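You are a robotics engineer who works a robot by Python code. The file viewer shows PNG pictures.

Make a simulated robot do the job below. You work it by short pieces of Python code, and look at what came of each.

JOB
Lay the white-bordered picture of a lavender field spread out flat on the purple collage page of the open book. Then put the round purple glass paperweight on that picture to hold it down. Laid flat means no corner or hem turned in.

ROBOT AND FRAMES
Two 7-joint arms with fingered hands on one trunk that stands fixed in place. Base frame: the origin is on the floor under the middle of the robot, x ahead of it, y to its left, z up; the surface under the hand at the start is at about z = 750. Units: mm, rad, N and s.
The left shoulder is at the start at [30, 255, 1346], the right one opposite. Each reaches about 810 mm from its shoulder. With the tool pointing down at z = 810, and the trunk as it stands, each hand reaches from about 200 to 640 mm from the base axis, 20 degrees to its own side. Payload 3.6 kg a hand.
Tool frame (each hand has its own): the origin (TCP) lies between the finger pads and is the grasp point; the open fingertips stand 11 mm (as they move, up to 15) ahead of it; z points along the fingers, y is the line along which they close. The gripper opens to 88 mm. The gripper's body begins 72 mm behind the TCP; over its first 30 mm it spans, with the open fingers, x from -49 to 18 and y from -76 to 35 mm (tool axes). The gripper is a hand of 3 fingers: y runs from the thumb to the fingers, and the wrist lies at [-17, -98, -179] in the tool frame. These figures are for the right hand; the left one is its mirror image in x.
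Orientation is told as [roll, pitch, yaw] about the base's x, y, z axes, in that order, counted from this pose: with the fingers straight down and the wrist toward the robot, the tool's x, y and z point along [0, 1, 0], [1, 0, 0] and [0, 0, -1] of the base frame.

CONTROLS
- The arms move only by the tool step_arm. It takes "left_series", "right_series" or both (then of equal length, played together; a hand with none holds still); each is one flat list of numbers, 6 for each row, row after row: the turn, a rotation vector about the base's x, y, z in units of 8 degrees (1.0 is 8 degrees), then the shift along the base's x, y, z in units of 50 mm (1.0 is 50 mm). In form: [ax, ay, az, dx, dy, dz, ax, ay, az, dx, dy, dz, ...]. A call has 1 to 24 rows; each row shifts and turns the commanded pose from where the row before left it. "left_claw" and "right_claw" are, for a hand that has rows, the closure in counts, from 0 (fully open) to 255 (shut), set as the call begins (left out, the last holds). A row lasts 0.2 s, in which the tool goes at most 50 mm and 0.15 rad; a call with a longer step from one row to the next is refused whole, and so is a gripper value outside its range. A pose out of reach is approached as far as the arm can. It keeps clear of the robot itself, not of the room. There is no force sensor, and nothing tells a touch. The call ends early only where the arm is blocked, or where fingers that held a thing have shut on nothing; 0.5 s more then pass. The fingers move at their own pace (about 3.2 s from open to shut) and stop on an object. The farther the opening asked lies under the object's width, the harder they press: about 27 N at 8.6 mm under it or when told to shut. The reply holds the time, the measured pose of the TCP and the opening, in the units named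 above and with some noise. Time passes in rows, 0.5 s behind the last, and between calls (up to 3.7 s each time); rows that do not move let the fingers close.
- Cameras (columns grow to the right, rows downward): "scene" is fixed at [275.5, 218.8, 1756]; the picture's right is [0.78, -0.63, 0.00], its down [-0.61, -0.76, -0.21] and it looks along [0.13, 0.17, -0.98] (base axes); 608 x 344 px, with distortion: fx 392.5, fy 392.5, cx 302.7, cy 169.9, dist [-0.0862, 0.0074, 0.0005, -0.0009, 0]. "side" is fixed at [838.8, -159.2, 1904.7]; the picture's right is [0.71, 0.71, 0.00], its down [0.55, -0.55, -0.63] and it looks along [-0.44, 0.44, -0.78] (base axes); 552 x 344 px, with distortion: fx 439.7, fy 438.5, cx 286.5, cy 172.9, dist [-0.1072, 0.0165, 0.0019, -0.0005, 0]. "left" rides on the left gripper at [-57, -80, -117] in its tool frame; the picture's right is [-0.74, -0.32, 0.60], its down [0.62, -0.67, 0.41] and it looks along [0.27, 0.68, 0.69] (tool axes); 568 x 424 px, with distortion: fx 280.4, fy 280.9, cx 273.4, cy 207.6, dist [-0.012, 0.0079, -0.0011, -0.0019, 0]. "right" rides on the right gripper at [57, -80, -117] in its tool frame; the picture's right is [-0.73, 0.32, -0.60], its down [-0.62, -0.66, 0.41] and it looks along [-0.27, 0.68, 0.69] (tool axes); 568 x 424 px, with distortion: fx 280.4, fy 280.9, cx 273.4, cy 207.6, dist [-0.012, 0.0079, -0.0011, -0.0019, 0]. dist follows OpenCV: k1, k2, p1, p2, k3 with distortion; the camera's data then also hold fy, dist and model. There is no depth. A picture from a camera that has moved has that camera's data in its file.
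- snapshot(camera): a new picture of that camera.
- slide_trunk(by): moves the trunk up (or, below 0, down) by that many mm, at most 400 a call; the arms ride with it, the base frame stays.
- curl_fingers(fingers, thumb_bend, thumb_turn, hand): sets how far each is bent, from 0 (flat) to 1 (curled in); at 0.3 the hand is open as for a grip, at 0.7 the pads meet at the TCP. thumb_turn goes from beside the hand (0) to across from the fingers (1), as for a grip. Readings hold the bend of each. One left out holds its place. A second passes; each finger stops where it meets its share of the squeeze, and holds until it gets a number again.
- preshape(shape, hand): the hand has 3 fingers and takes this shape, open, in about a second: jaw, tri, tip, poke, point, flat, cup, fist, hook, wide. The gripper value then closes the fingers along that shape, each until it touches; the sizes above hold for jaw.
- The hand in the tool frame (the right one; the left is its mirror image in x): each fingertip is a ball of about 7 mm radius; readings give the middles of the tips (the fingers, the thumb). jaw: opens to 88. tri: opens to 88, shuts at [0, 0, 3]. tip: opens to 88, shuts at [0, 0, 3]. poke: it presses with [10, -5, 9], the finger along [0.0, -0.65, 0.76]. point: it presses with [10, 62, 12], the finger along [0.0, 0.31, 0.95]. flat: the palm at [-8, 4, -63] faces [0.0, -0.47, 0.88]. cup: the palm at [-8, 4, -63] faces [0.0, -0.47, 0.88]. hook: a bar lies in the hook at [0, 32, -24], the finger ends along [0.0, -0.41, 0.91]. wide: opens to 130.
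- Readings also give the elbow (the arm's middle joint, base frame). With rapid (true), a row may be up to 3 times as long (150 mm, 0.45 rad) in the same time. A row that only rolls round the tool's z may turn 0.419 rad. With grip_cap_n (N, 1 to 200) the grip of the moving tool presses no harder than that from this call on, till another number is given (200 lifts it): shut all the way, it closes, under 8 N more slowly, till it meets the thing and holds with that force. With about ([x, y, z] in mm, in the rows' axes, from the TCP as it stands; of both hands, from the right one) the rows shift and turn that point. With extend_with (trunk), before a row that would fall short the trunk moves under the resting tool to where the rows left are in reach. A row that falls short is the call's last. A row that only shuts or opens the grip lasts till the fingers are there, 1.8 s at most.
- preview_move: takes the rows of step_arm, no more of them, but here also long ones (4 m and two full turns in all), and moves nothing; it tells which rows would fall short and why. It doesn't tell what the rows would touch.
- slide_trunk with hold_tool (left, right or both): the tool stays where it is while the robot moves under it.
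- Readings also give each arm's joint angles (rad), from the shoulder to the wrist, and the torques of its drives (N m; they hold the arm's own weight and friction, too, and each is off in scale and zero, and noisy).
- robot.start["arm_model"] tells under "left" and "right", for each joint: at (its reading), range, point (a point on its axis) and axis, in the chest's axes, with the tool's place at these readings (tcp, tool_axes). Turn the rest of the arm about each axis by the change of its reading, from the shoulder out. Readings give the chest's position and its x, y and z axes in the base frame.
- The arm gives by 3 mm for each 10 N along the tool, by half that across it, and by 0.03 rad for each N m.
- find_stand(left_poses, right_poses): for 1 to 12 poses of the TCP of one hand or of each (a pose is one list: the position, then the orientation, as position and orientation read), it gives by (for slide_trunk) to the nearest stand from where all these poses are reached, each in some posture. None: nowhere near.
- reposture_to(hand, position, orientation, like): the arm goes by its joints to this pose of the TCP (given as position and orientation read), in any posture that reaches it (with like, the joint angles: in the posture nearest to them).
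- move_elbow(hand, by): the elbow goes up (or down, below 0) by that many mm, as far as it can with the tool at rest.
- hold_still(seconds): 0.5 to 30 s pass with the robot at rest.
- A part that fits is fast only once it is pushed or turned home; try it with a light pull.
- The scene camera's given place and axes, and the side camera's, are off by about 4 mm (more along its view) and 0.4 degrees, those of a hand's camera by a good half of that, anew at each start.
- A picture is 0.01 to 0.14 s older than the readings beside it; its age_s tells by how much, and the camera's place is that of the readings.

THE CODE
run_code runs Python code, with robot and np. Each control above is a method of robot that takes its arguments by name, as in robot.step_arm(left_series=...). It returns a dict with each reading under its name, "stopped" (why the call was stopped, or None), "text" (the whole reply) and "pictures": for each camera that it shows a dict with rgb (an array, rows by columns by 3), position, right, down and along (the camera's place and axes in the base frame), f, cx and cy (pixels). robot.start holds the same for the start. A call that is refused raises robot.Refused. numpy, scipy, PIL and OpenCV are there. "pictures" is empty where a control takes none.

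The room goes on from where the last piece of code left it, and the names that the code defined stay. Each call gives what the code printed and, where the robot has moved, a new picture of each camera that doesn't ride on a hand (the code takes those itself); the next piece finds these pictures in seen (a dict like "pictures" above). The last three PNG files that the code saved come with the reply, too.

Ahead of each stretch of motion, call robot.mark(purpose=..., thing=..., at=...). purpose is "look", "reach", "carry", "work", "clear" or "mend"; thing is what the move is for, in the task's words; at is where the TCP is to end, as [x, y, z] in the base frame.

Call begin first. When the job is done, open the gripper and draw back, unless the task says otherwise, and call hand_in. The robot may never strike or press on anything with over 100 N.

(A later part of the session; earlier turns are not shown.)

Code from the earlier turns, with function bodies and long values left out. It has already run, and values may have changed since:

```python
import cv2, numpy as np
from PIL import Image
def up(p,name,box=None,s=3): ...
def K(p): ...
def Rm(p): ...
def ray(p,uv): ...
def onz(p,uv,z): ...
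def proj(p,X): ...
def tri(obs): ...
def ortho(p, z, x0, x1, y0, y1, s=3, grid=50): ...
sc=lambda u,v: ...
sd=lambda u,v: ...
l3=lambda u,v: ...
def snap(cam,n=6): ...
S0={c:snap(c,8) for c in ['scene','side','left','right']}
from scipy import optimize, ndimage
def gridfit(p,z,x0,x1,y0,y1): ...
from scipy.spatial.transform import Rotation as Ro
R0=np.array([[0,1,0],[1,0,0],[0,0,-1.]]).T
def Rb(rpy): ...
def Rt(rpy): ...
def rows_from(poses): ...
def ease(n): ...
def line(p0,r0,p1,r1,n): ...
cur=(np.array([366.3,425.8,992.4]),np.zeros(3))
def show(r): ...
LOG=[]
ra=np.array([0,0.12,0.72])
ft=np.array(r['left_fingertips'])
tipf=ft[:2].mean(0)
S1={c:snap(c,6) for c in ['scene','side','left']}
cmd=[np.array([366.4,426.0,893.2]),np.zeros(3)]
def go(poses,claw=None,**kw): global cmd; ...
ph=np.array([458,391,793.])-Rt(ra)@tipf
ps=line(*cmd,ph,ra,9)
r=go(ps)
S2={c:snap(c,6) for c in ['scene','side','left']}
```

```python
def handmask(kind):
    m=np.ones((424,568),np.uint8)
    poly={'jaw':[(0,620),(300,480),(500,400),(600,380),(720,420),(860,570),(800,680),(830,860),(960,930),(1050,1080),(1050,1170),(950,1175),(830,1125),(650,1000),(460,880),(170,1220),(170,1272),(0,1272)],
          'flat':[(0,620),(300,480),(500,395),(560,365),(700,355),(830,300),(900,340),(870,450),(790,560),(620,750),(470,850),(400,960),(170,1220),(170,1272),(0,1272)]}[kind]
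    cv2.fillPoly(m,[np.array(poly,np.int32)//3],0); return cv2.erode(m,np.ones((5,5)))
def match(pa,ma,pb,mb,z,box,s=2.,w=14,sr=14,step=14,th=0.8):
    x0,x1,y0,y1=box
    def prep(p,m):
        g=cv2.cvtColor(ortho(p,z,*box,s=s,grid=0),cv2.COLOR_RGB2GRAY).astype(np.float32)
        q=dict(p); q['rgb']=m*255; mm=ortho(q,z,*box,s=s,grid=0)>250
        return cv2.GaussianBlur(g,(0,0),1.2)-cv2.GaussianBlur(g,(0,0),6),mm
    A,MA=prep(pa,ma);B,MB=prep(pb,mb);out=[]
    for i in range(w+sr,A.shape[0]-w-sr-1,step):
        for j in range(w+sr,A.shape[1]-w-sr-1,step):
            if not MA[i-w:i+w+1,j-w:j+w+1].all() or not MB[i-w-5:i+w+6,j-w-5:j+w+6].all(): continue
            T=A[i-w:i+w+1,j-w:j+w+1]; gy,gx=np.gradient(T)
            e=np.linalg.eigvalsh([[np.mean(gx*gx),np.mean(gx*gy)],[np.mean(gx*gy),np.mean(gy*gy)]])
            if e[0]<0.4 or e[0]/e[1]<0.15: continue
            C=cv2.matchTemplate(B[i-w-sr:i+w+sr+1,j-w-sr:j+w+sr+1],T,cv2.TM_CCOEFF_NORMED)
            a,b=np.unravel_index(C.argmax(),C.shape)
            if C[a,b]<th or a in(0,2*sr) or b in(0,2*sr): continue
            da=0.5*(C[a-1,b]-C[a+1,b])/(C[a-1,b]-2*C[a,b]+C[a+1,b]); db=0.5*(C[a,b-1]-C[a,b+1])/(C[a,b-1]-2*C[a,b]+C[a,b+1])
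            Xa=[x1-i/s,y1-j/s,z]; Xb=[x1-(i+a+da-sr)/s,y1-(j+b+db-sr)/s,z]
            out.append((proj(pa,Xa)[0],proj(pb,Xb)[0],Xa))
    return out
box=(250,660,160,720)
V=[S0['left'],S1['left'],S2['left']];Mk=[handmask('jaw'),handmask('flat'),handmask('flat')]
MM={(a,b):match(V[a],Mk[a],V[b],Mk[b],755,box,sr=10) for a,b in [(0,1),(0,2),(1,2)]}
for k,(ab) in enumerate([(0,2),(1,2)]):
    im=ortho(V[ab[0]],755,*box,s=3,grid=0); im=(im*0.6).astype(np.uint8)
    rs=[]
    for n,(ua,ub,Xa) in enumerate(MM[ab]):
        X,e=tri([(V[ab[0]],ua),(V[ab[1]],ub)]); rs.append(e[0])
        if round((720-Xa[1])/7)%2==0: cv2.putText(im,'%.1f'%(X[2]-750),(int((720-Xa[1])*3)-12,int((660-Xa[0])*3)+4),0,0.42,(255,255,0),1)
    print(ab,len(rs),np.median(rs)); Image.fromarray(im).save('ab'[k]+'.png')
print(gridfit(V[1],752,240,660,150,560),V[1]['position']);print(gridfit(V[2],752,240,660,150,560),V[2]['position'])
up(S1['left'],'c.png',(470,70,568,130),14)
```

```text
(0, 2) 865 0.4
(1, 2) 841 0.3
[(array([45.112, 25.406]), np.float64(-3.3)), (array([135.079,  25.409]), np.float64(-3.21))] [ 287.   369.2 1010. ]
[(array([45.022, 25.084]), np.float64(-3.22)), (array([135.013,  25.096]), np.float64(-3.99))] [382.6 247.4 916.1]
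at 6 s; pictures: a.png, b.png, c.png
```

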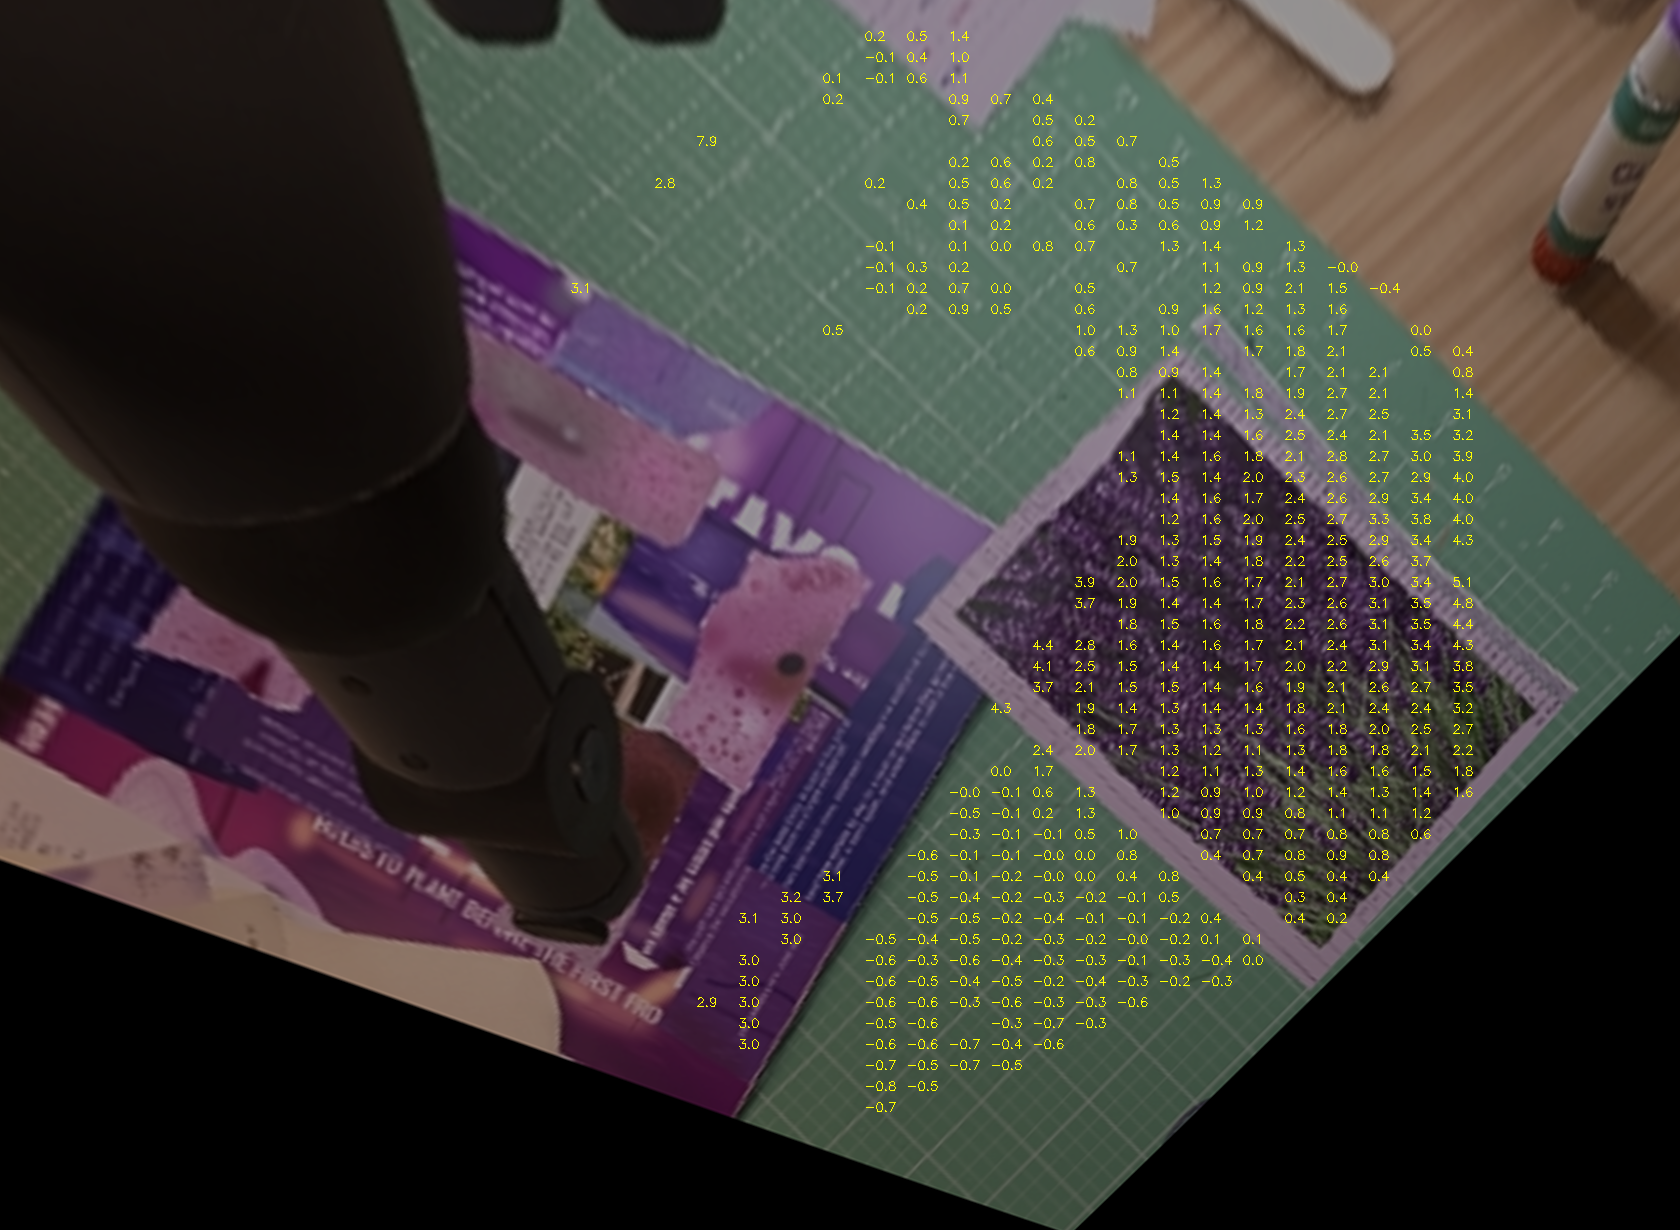

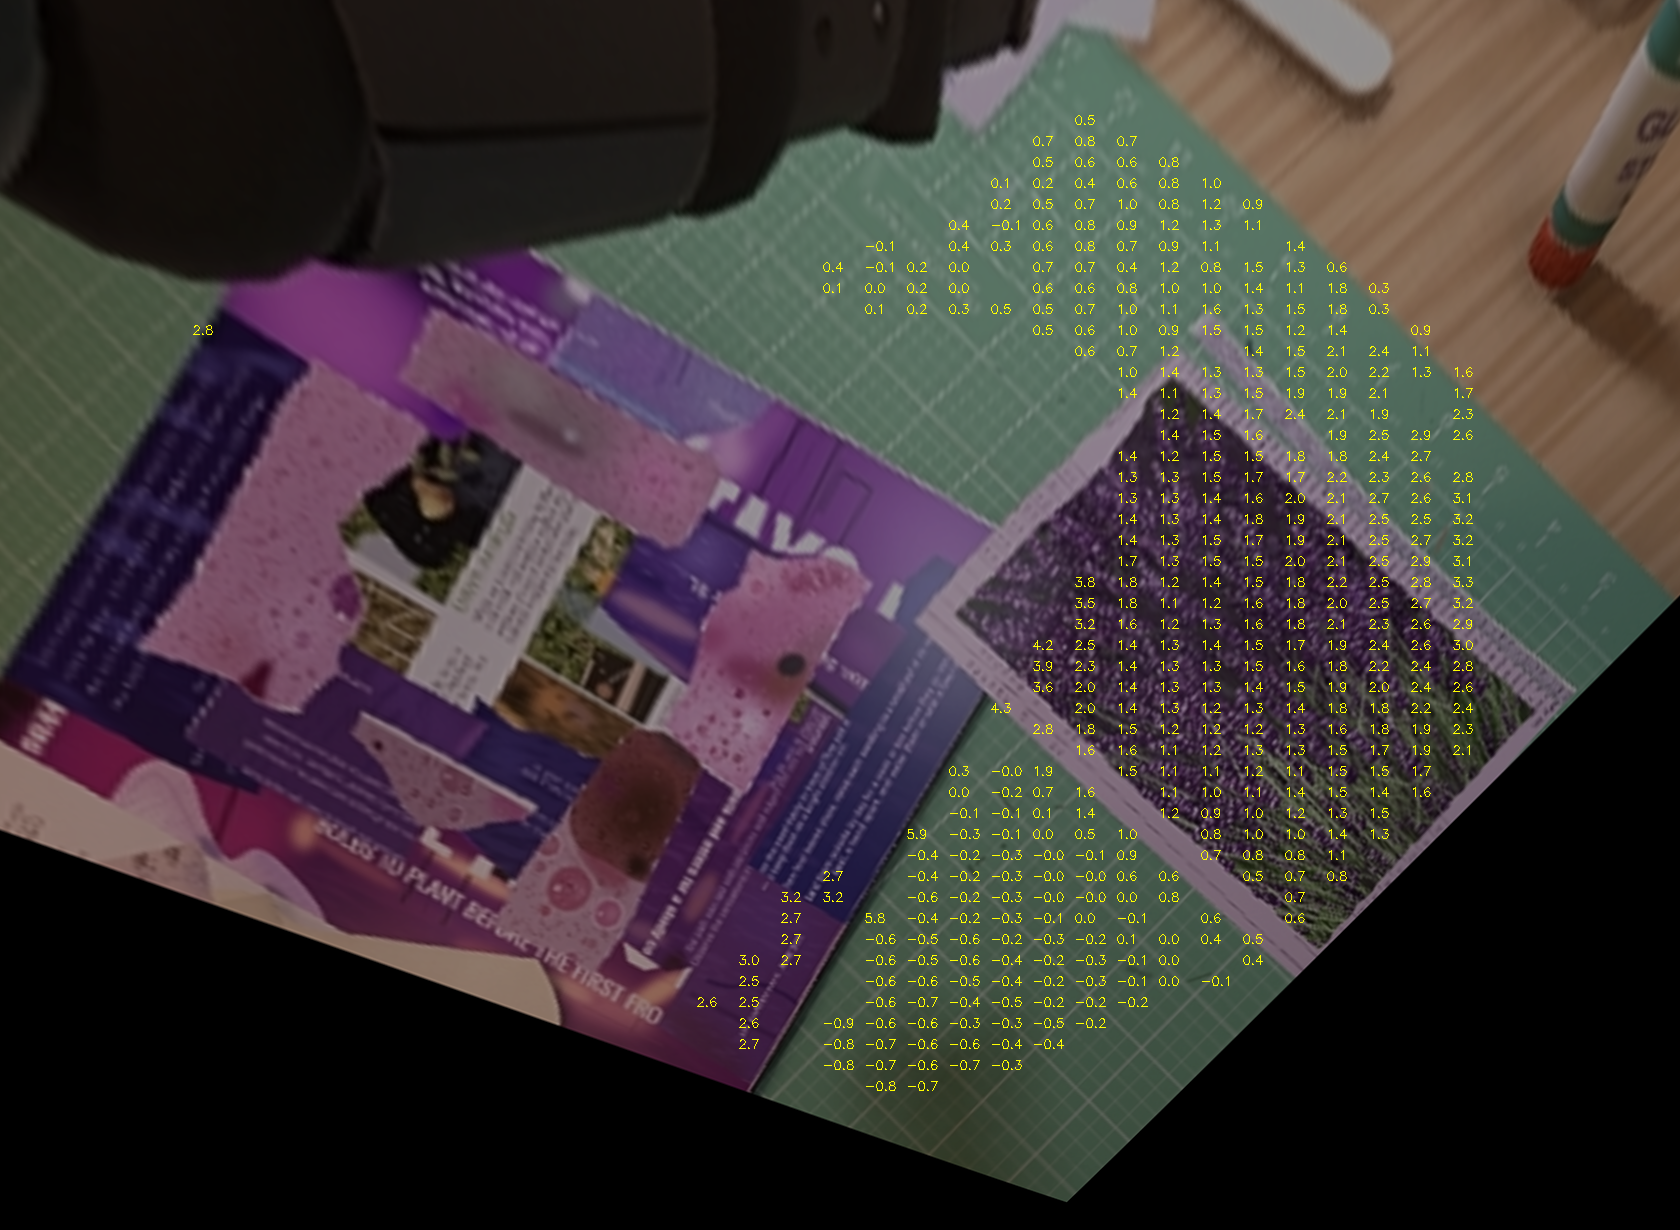

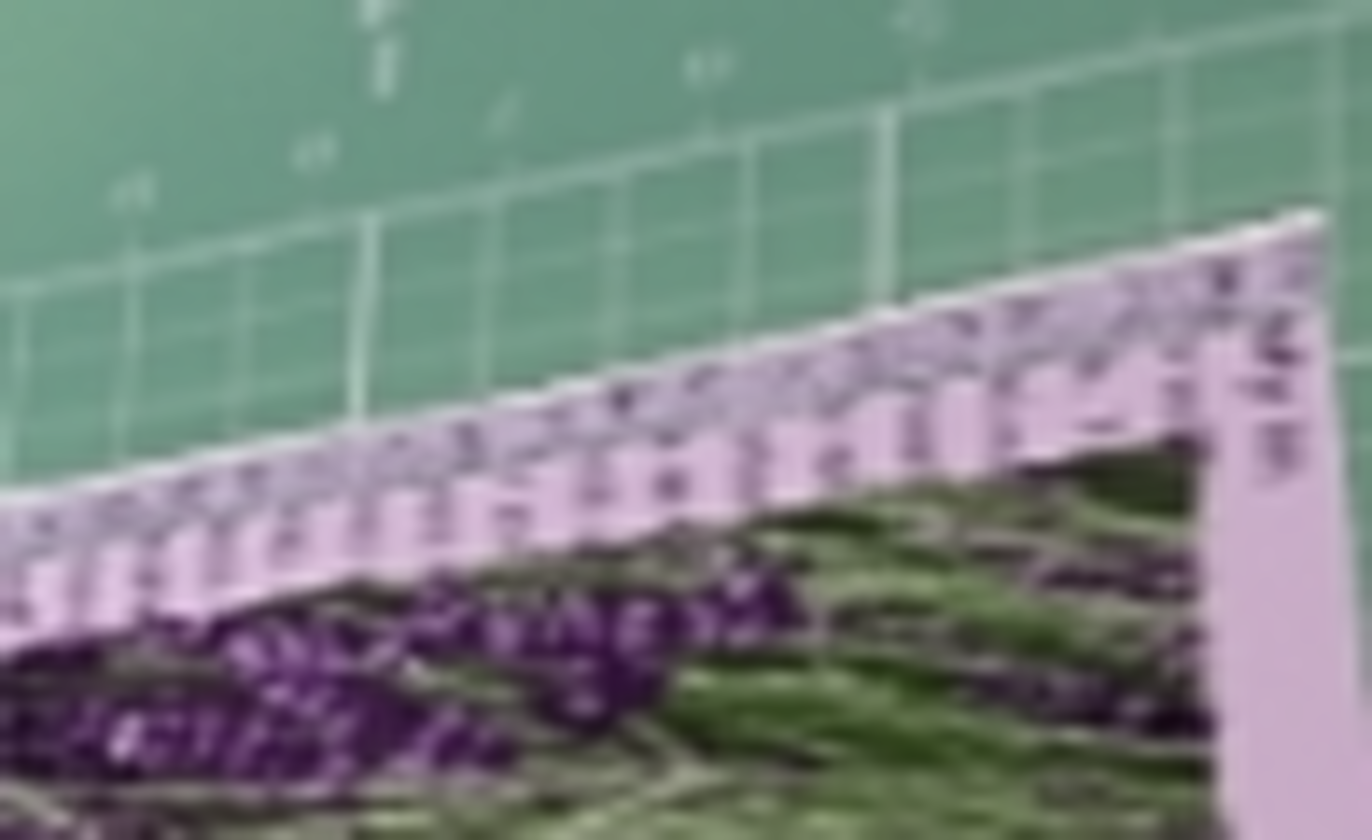

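```python
print(np.array([robot.snapshot(camera='left')['pictures']['left']['position'] for _ in range(6)]))
def isgreen(p,uv):
    u,v=np.round(uv).astype(int); a=p['rgb'][max(v-5,0):v+6,max(u-5,0):u+6].astype(int)
    return (a[...,1]>a[...,0]+3).mean()>0.97 and a[...,1].min()>70
def corr(p,q,e=None):
    R=Rm(p); o=dict(p); R2=Ro.from_rotvec(q[:3]).as_matrix()@R
    o['position']=p['position']+R.T@q[3:6]
    if e is not None: R2=R2@Ro.from_rotvec(e[:3]).as_matrix().T; o['position']=o['position']+e[3:]
    o['right'],o['down'],o['along']=R2; return o
def onzv(p,uv,z):
    n=cv2.undistortPoints(np.array(uv,float)[:,None],K(p),np.array(p['dist'],float))[:,0]
    d=np.c_[n,np.ones(len(n))]@Rm(p); return p['position']+d*((z-p['position'][2])/d[:,2])[:,None]
G={ab:(np.array([m[0] for m in ms if isgreen(V[ab[0]],m[0])]),np.array([m[1] for m in ms if isgreen(V[ab[0]],m[0])])) for ab,ms in MM.items()}
def res(x):
    W=[corr(V[i],x[:6],x[7+6*i:13+6*i]) for i in range(len(V))];o=[]
    for (a,b),(ua,ub) in G.items(): o.append(((onzv(W[a],ua,x[6])-onzv(W[b],ub,x[6]))[:,:2]).ravel()/0.4)
    o+=[x[:3]/0.003,x[3:6]/1.5]+[x[7+6*i:13+6*i]/np.array([.0015]*3+[.5]*3) for i in range(len(V))]
    return np.concatenate(o)
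x0=np.zeros(7+6*len(V));x0[6]=751
so=optimize.least_squares(res,x0,loss='soft_l1',x_scale='jac');x=so.x
print(x[:7].round(4),x[7:].reshape(-1,6).round(4),np.median(abs(so.fun))*0.4,np.sqrt(np.diag(np.linalg.inv(so.jac.T@so.jac)))[:7].round(4))
W=[corr(V[i],x[:6],x[7+6*i:13+6*i]) for i in range(3)];HE=x[:6].copy();zm=x[6]
print([gridfit(w,zm,240,660,150,560) for w in W[1:]])
H=np.array([tri([(W[1],a),(W[2],b)])[0] for a,b,_ in MM[(1,2)]])
im=ortho(W[1],zm+4.3,390,530,320,460,s=8,grid=10)
for X in H: cv2.putText(im,'%.1f'%(X[2]-zm),(int((460-X[1])*8)-12,int((530-X[0])*8)+4),0,0.5,(0,255,255),1)
Image.fromarray(im).save('a.png')
Image.fromarray(ortho(W[1],zm+3.5,250,660,160,760,s=2.8)).save('b.png')
A=cv2.resize(S2['scene']['rgb'][130:190,290:350],None,fx=13,fy=13,interpolation=cv2.INTER_CUBIC)
B=cv2.resize(S2['side']['rgb'][200:260,295:355],None,fx=13,fy=13,interpolation=cv2.INTER_CUBIC)
Image.fromarray(np.hstack([A,B])).save('c.png')
```

```text
[[382.6 247.4 916.1]
 [382.6 247.4 916.1]
 [382.6 247.4 916.1]
 [382.6 247.4 916.1]
 [382.6 247.4 916.1]
 [382.6 247.4 916.1]]
[ 1.70000e-03 -1.10000e-03  1.10000e-03 -2.13580e+00  9.21100e-01
  1.22950e+00  7.53273e+02] [[-1.3000e-03  8.0000e-04  5.0000e-04  4.3130e-01  2.0340e-01 -1.0492e+00]
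 [ 5.0000e-04  2.0000e-04 -9.0000e-04 -2.3900e-02 -2.8920e-01 -3.8500e-02]
 [ 7.0000e-04 -2.0000e-04  6.0000e-04 -3.8030e-01  6.2400e-02  2.4272e+00]] 0.07953084397220778 [2.1000e-03 1.6000e-03 2.5000e-03 2.4955e+00 1.4178e+00 2.0643e+00
 3.9735e+00]
[[(array([45.123, 25.224]), np.float64(-3.31)), (array([135.144,  25.247]), np.float64(-3.23))], [(array([45.16 , 25.185]), np.float64(-3.21)), (array([135.122,  25.24 ]), np.float64(-3.95))]]
at 6 s; pictures: a.png, b.png, c.png
```

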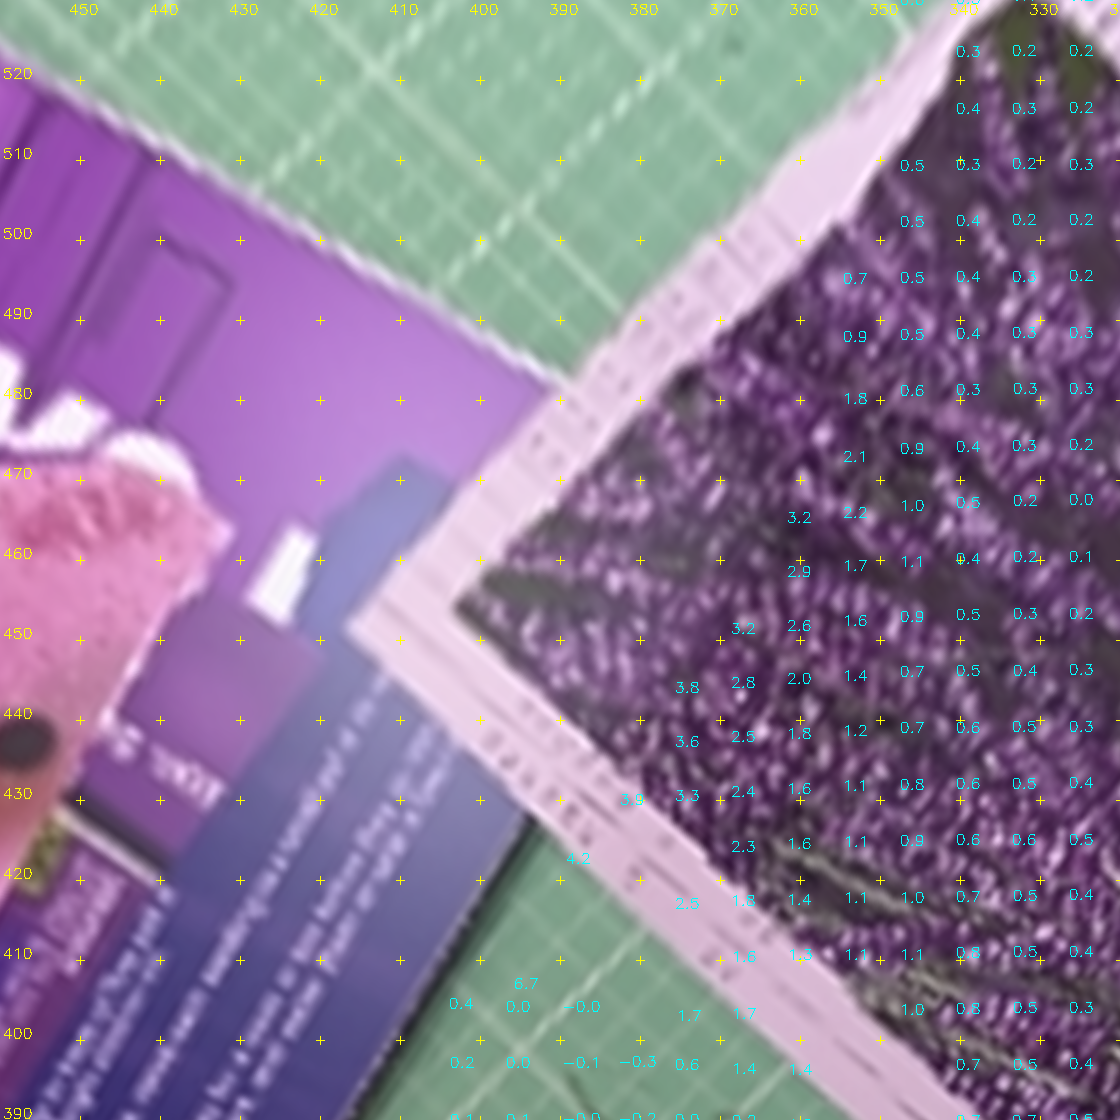

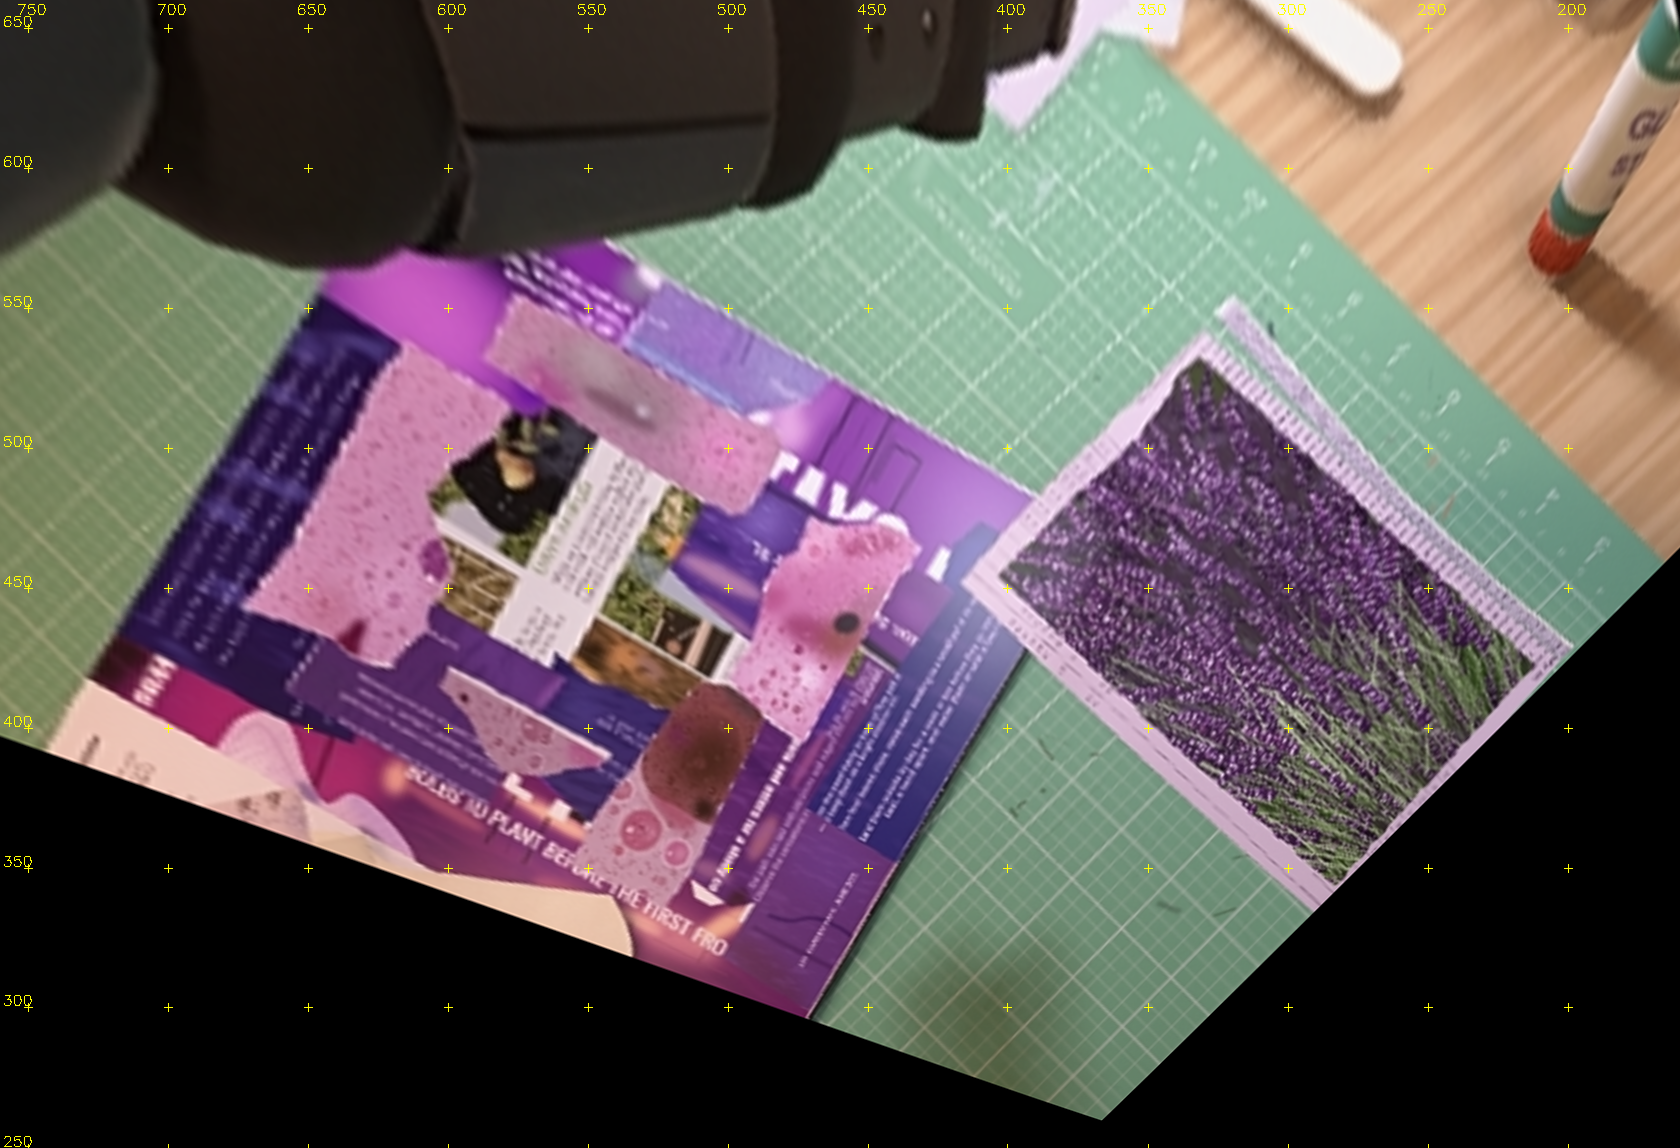

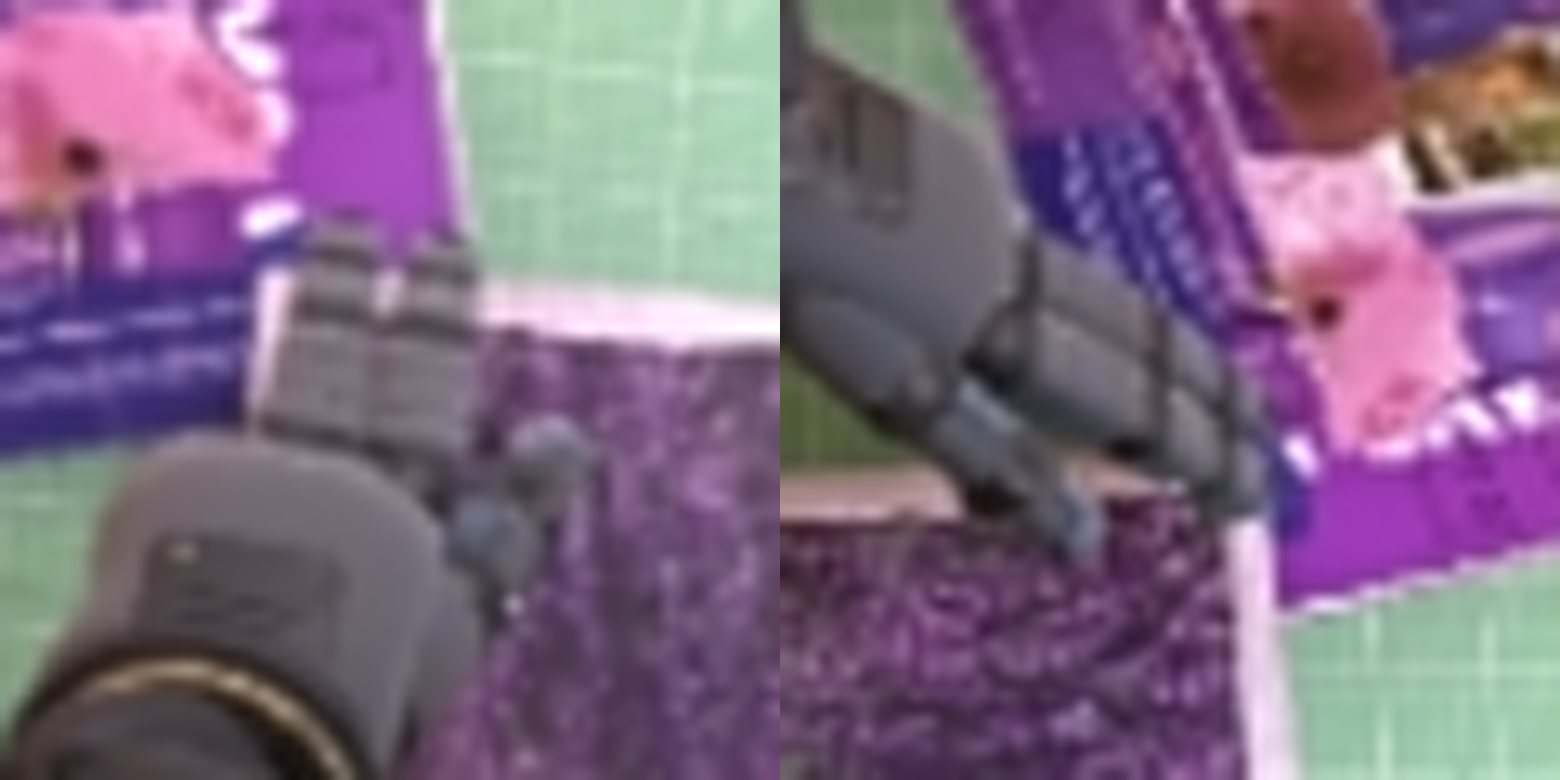

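```python
AM=robot.start['arm_model']['left']
def jac(r,pt_tool):
    q=np.array(r['left_joint angles'])-np.array(AM['at']); R=np.eye(3);t=np.zeros(3);ax=[];pp=[]
    for i in range(7):
        a=np.array(AM['axis'][i]);p=np.array(AM['point'][i]); ax.append(R@a);pp.append(R@p+t)
        Q=Ro.from_rotvec(a*q[i]).as_matrix(); t=R@(p-Q@p)+t; R=R@Q
    T=R@np.array(AM['tool_axes']).T; X=R@np.array(AM['tcp'])+t+T@pt_tool
    C=np.array(r['chest axes']).T
    return np.array([C@np.cross(a,X-p)/1000 for a,p in zip(ax,pp)]), C@X+r['chest position']
rh=LOG[-1]
tipf=np.array([0,89.5,-18.65])
pc=np.array([457.5,390.5,760.])-Rt(ra)@tipf
robot.mark(purpose='reach',thing='picture of a lavender field',at=[float(v) for v in pc.round()])
ss=[0,0.15,0.42,0.68,0.85,0.95,1.0]
r=go([(cmd[0]+(pc-cmd[0])*s,ra) for s in ss])
J,X=jac(r,tipf); print(J.round(3),X.round(1)); print('dtau',(np.array(r['left_joint torques'])-rh['left_joint torques']).round(2))
S3={c:snap(c,4) for c in ['scene','side','left']}; print(S3['left']['position'])
up(S3['left'],'a.png',None,3)
A=cv2.resize(S3['scene']['rgb'][130:190,290:350],None,fx=13,fy=13,interpolation=cv2.INTER_CUBIC)
B=cv2.resize(S3['side']['rgb'][205:265,295:355],None,fx=13,fy=13,interpolation=cv2.INTER_CUBIC)
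Image.fromarray(np.hstack([A,B])).save('c.png')
```

```text
None {'time_s': 7.2, 'left_position': [388.9, 330.2, 754.5], 'left_orientation': [-0.003, 0.121, 0.719], 'left_gripper_width': 0.0, 'left_shape': 'flat', 'left_bend': [0.0, 0.32, 0.0], 'left_fingertips': [[-9.6, 89.4, -18.5], [9.4, 89.6, -18.8], [-34.9, 46.6, -38.9]], 'left_joint angles': [-0.077, 0.274, -0.106, 1.859, -0.161, -1.34, 0.923], 'left_joint torques': [3.37, 1.8, 1.25, 4.42, -0.17, 0.22, 0.07], 'left_elbow': [34.6, 335.0, 942.7], 'chest position': [29.0, 0.4, 1245.8]}
cmd [389.  330.4 752.2] [0.   0.12 0.72] err [-0.1 -0.2  2.3]
tips [[463.6, 382.9, 762.1], [451.3, 397.4, 762.3], [450.2, 337.6, 787.6]]
[[ 0.481 -0.     0.409]
 [ 0.02   0.416  0.134]
 [ 0.001  0.457  0.13 ]
 [ 0.184 -0.132  0.398]
 [-0.021 -0.191 -0.119]
 [ 0.203 -0.077  0.114]
 [-0.024  0.05   0.008]] [455.  388.9 764.7]
dtau [-0.93 -0.58 -0.53 -0.72  0.24  0.01  0.03]
[375.5 244.5 878.2]
at 7 s; pictures: scene, side, a.png, c.png
```

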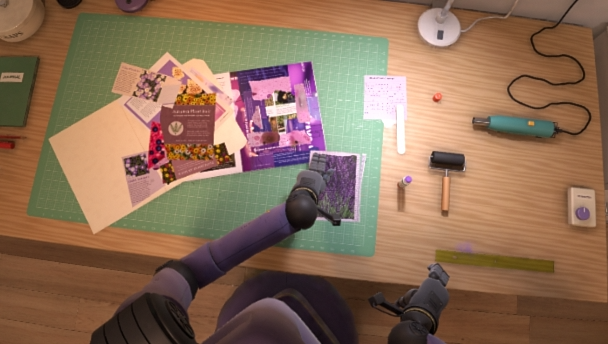

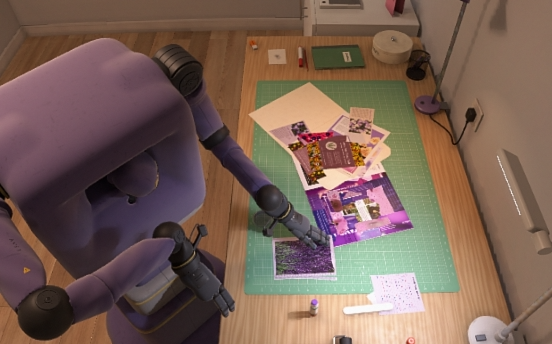

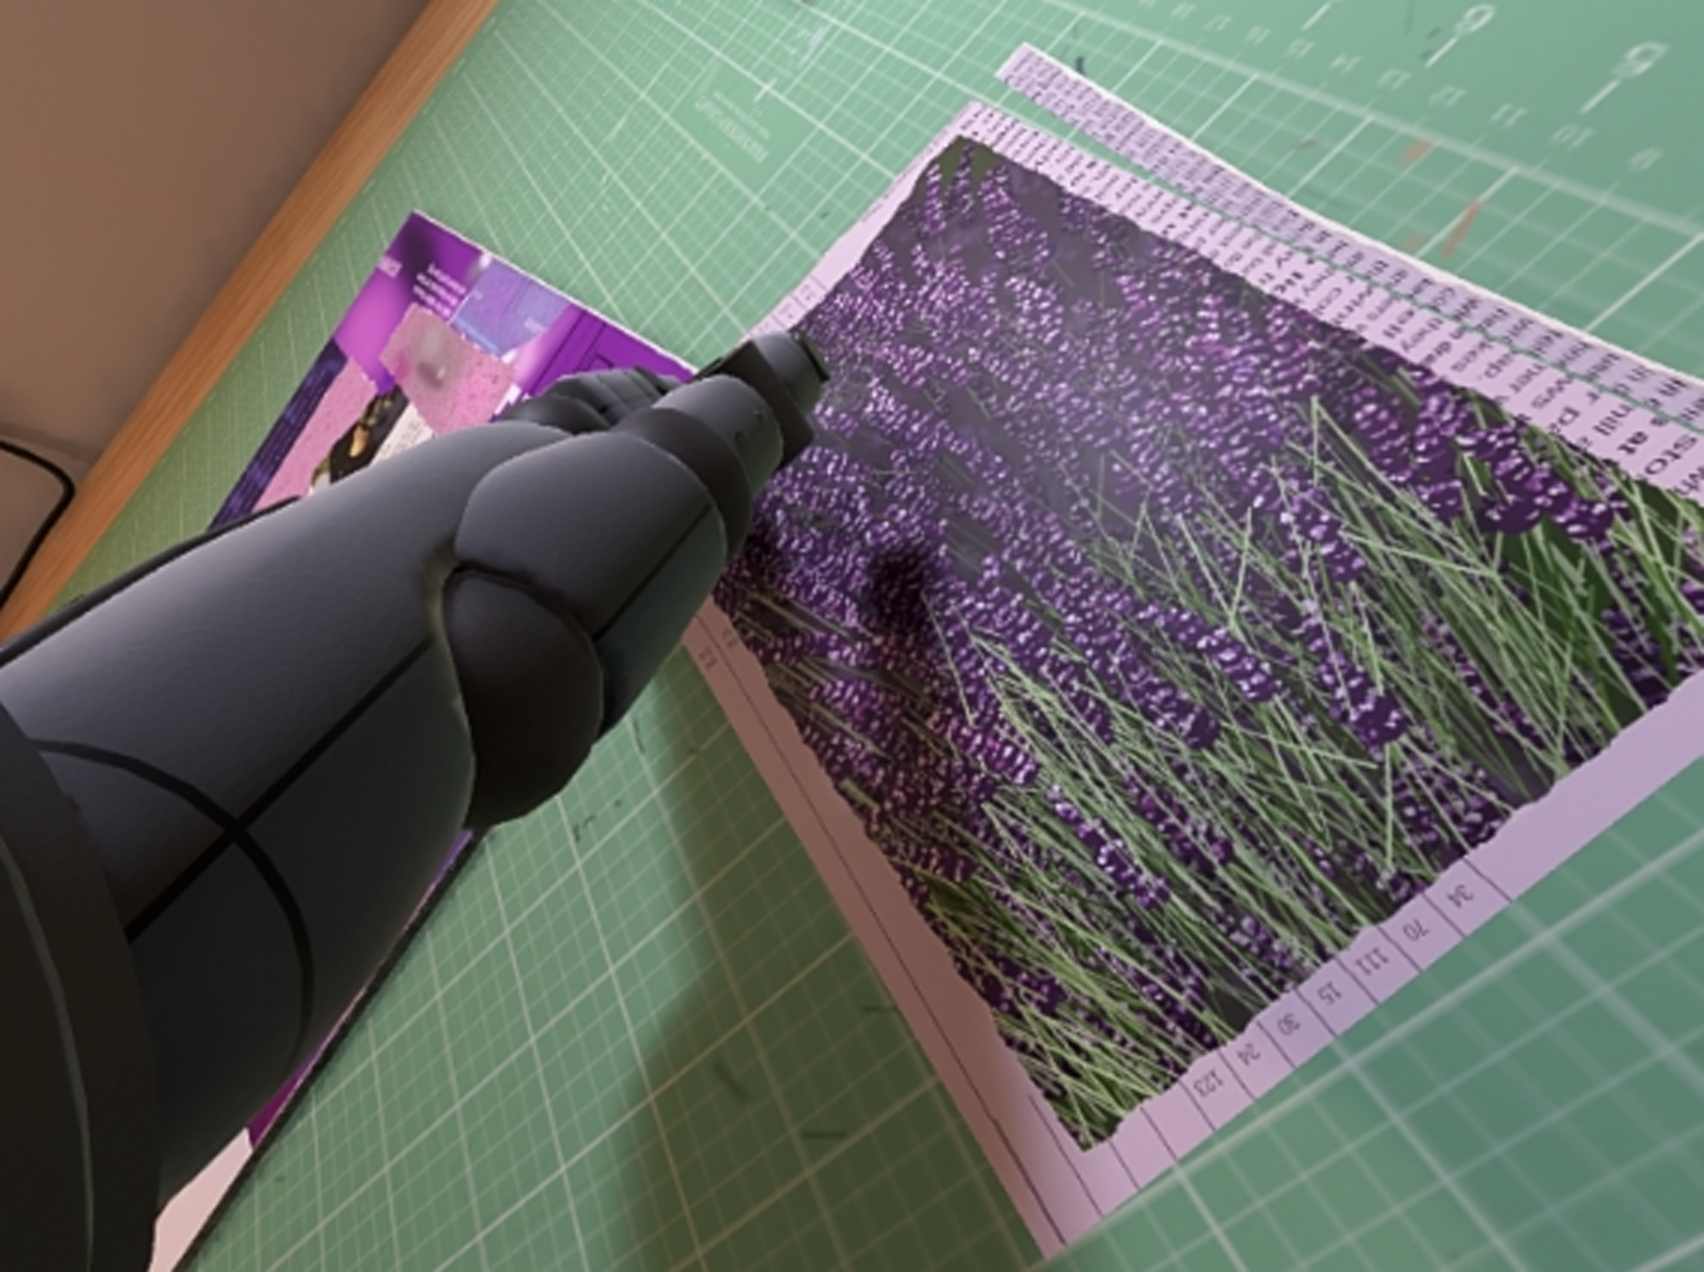

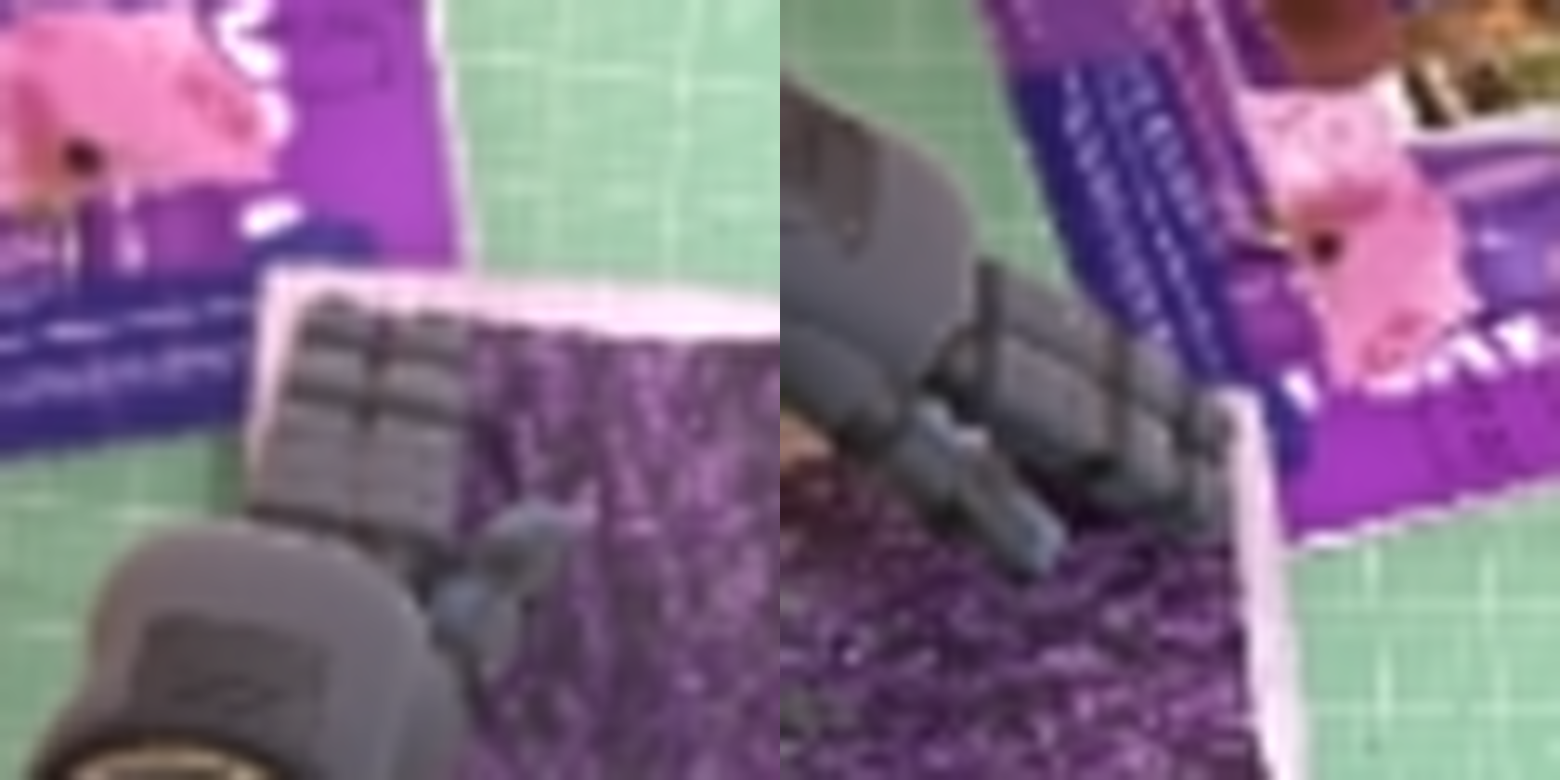

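```python
def locate(p,mask,ref,refmask,box=(300,620,200,470),guess=None,sr=6):
    p0=corr(p,HE,guess)
    ms=match(ref,refmask,p0,mask,zm,box,sr=sr)
    ms=[m for m in ms if isgreen(ref,m[0]) and isgreen(p0,m[1])]
    Xa=np.array([m[2] for m in ms]);ub=np.array([m[1] for m in ms])
    f=lambda e:(proj(corr(p,HE,e),Xa)-ub).ravel()
    so=optimize.least_squares(f,np.zeros(6),loss='soft_l1',f_scale=0.3,x_scale='jac')
    print(len(ms),so.x.round(4),np.median(abs(so.fun)).round(2))
    return corr(p,HE,so.x),so.x
np.set_printoptions(suppress=True)
e2=x[19:25];print(e2.round(4))
w3,e3=locate(S3['left'],Mk[2],W[2],Mk[2],guess=e2)
print(W[2]['position'],w3['position'],w3['position']-W[2]['position'],pc-ph)
print('rot vis',Ro.from_matrix(Rm(w3).T@Rm(W[2])).as_rotvec().round(4),'rot read',Ro.from_matrix(Rm(S3['left']).T@Rm(S2['left'])).as_rotvec().round(4))
ms=match(W[2],Mk[2],w3,Mk[2],zm+0.4,(340,540,220,380),sr=6)
d=np.array([onz(w3,m[1],zm+0.4)-m[2] for m in ms if not isgreen(W[2],m[0])]);print(np.median(d,0),d.std(0))
for i in range(3): print(robot.snapshot(camera='left')['pictures']['left']['position'])
A=ortho(W[2],zm+0.4,340,560,220,420,s=4,grid=0);B=ortho(w3,zm+0.4,340,560,220,420,s=4,grid=0)
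Image.fromarray(np.hstack([A,B])).save('a.png')
```

```text
[ 0.0007 -0.0002  0.0006 -0.3803  0.0624  2.4272]
243 [ 0.0001  0.0004  0.0011  0.9073 -1.8862  2.5256] 0.05
[381.26799054 249.9144501  918.46798606] [375.45668965 245.0664515  880.67070605] [ -5.81130089  -4.8479986  -37.79728001] [ -5.10019749  -4.53468555 -37.80203036]
rot vis [ 0.003  -0.0042  0.0001] rot read [ 0.0036 -0.0047 -0.0003]
[1.20455449 0.15613555 0.        ] [0.36459904 0.28347258 0.        ]
[375.5 244.5 878.2]
[375.5 244.5 878.2]
[375.5 244.5 878.2]
at 7 s; pictures: a.png
```

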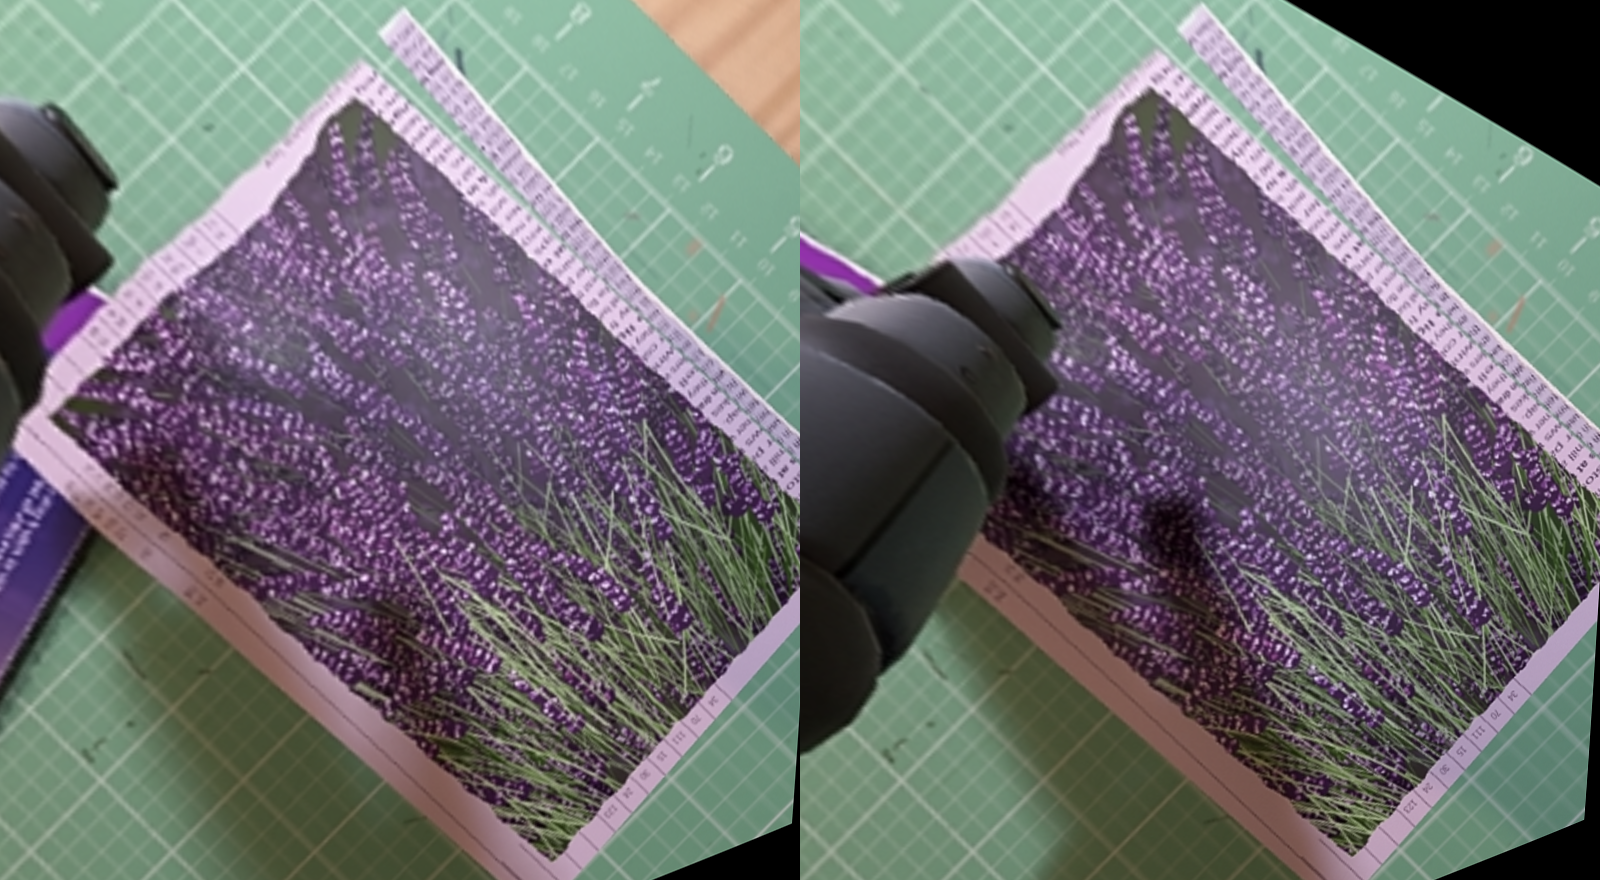

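```python
tA=np.array([457.5,390.5,759.3]);tB=np.array([452.5,627.,759.3]);dyaw=0.22
def slide_pose(s,dz=0):
    rr=ra+[0,0,dyaw*s]; return (tA+(tB-tA)*s+[0,0,dz]-Rt(rr)@tipf,rr)
robot.mark(purpose='carry',thing='picture of a lavender field',at=[float(v) for v in slide_pose(1)[0].round()])
print(robot.preview_move(left_series=rows_from([tuple(cmd)]+[slide_pose(s) for s in np.linspace(0,1,12)[1:]]))['text'])
r=go([tuple(cmd)]+[slide_pose(d/236.5) for d in (3,9,18,28,37,42)])
def look(tag=None,n=4,box=(250,680,160,760)):
    S={c:snap(c,n) for c in ['scene','side','left']}; print(S['left']['position'])
    up(S['left'],'a.png',None,2.5)
    Image.fromarray(np.hstack([ortho(S['scene'],760,*box,s=1.6),ortho(S['side'],760,*box,s=1.6)])).save('b.png')
    return S
S4=look()
```

```text
every row is in reach
left fingertips at the last pose, as now bent (base frame): [[460.0, 621.0, 761.0], [444.0, 633.0, 761.0], [456.0, 574.0, 786.0]]
None {'time_s': 8.9, 'left_position': [390.3, 370.4, 753.9], 'left_orientation': [0.002, 0.115, 0.758], 'left_gripper_width': 82.6, 'left_shape': 'flat', 'left_bend': [0.0, 0.32, 0.0], 'left_fingertips': [[-10.5, 89.2, -18.7], [10.2, 88.4, -19.7], [-34.9, 46.6, -38.9]], 'left_joint angles': [-0.08, 0.319, -0.033, 1.827, -0.099, -1.314, 0.902], 'left_joint torques': [3.25, 2.89, 1.96, 3.28, -0.23, -0.34, 0.07], 'left_elbow': [29.0, 353.1, 947.7], 'chest position': [29.0, 0.3, 1245.8]}
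cmd [390.5 369.8 751.5] [0.    0.12  0.759] err [-0.2  0.6  2.4]
tips [[463.5, 425.1, 762.2], [448.7, 439.7, 763.3], [451.2, 379.9, 787.1]]
[380.1 282.5 878. ]
at 9 s; pictures: scene, side, a.png, b.png
```

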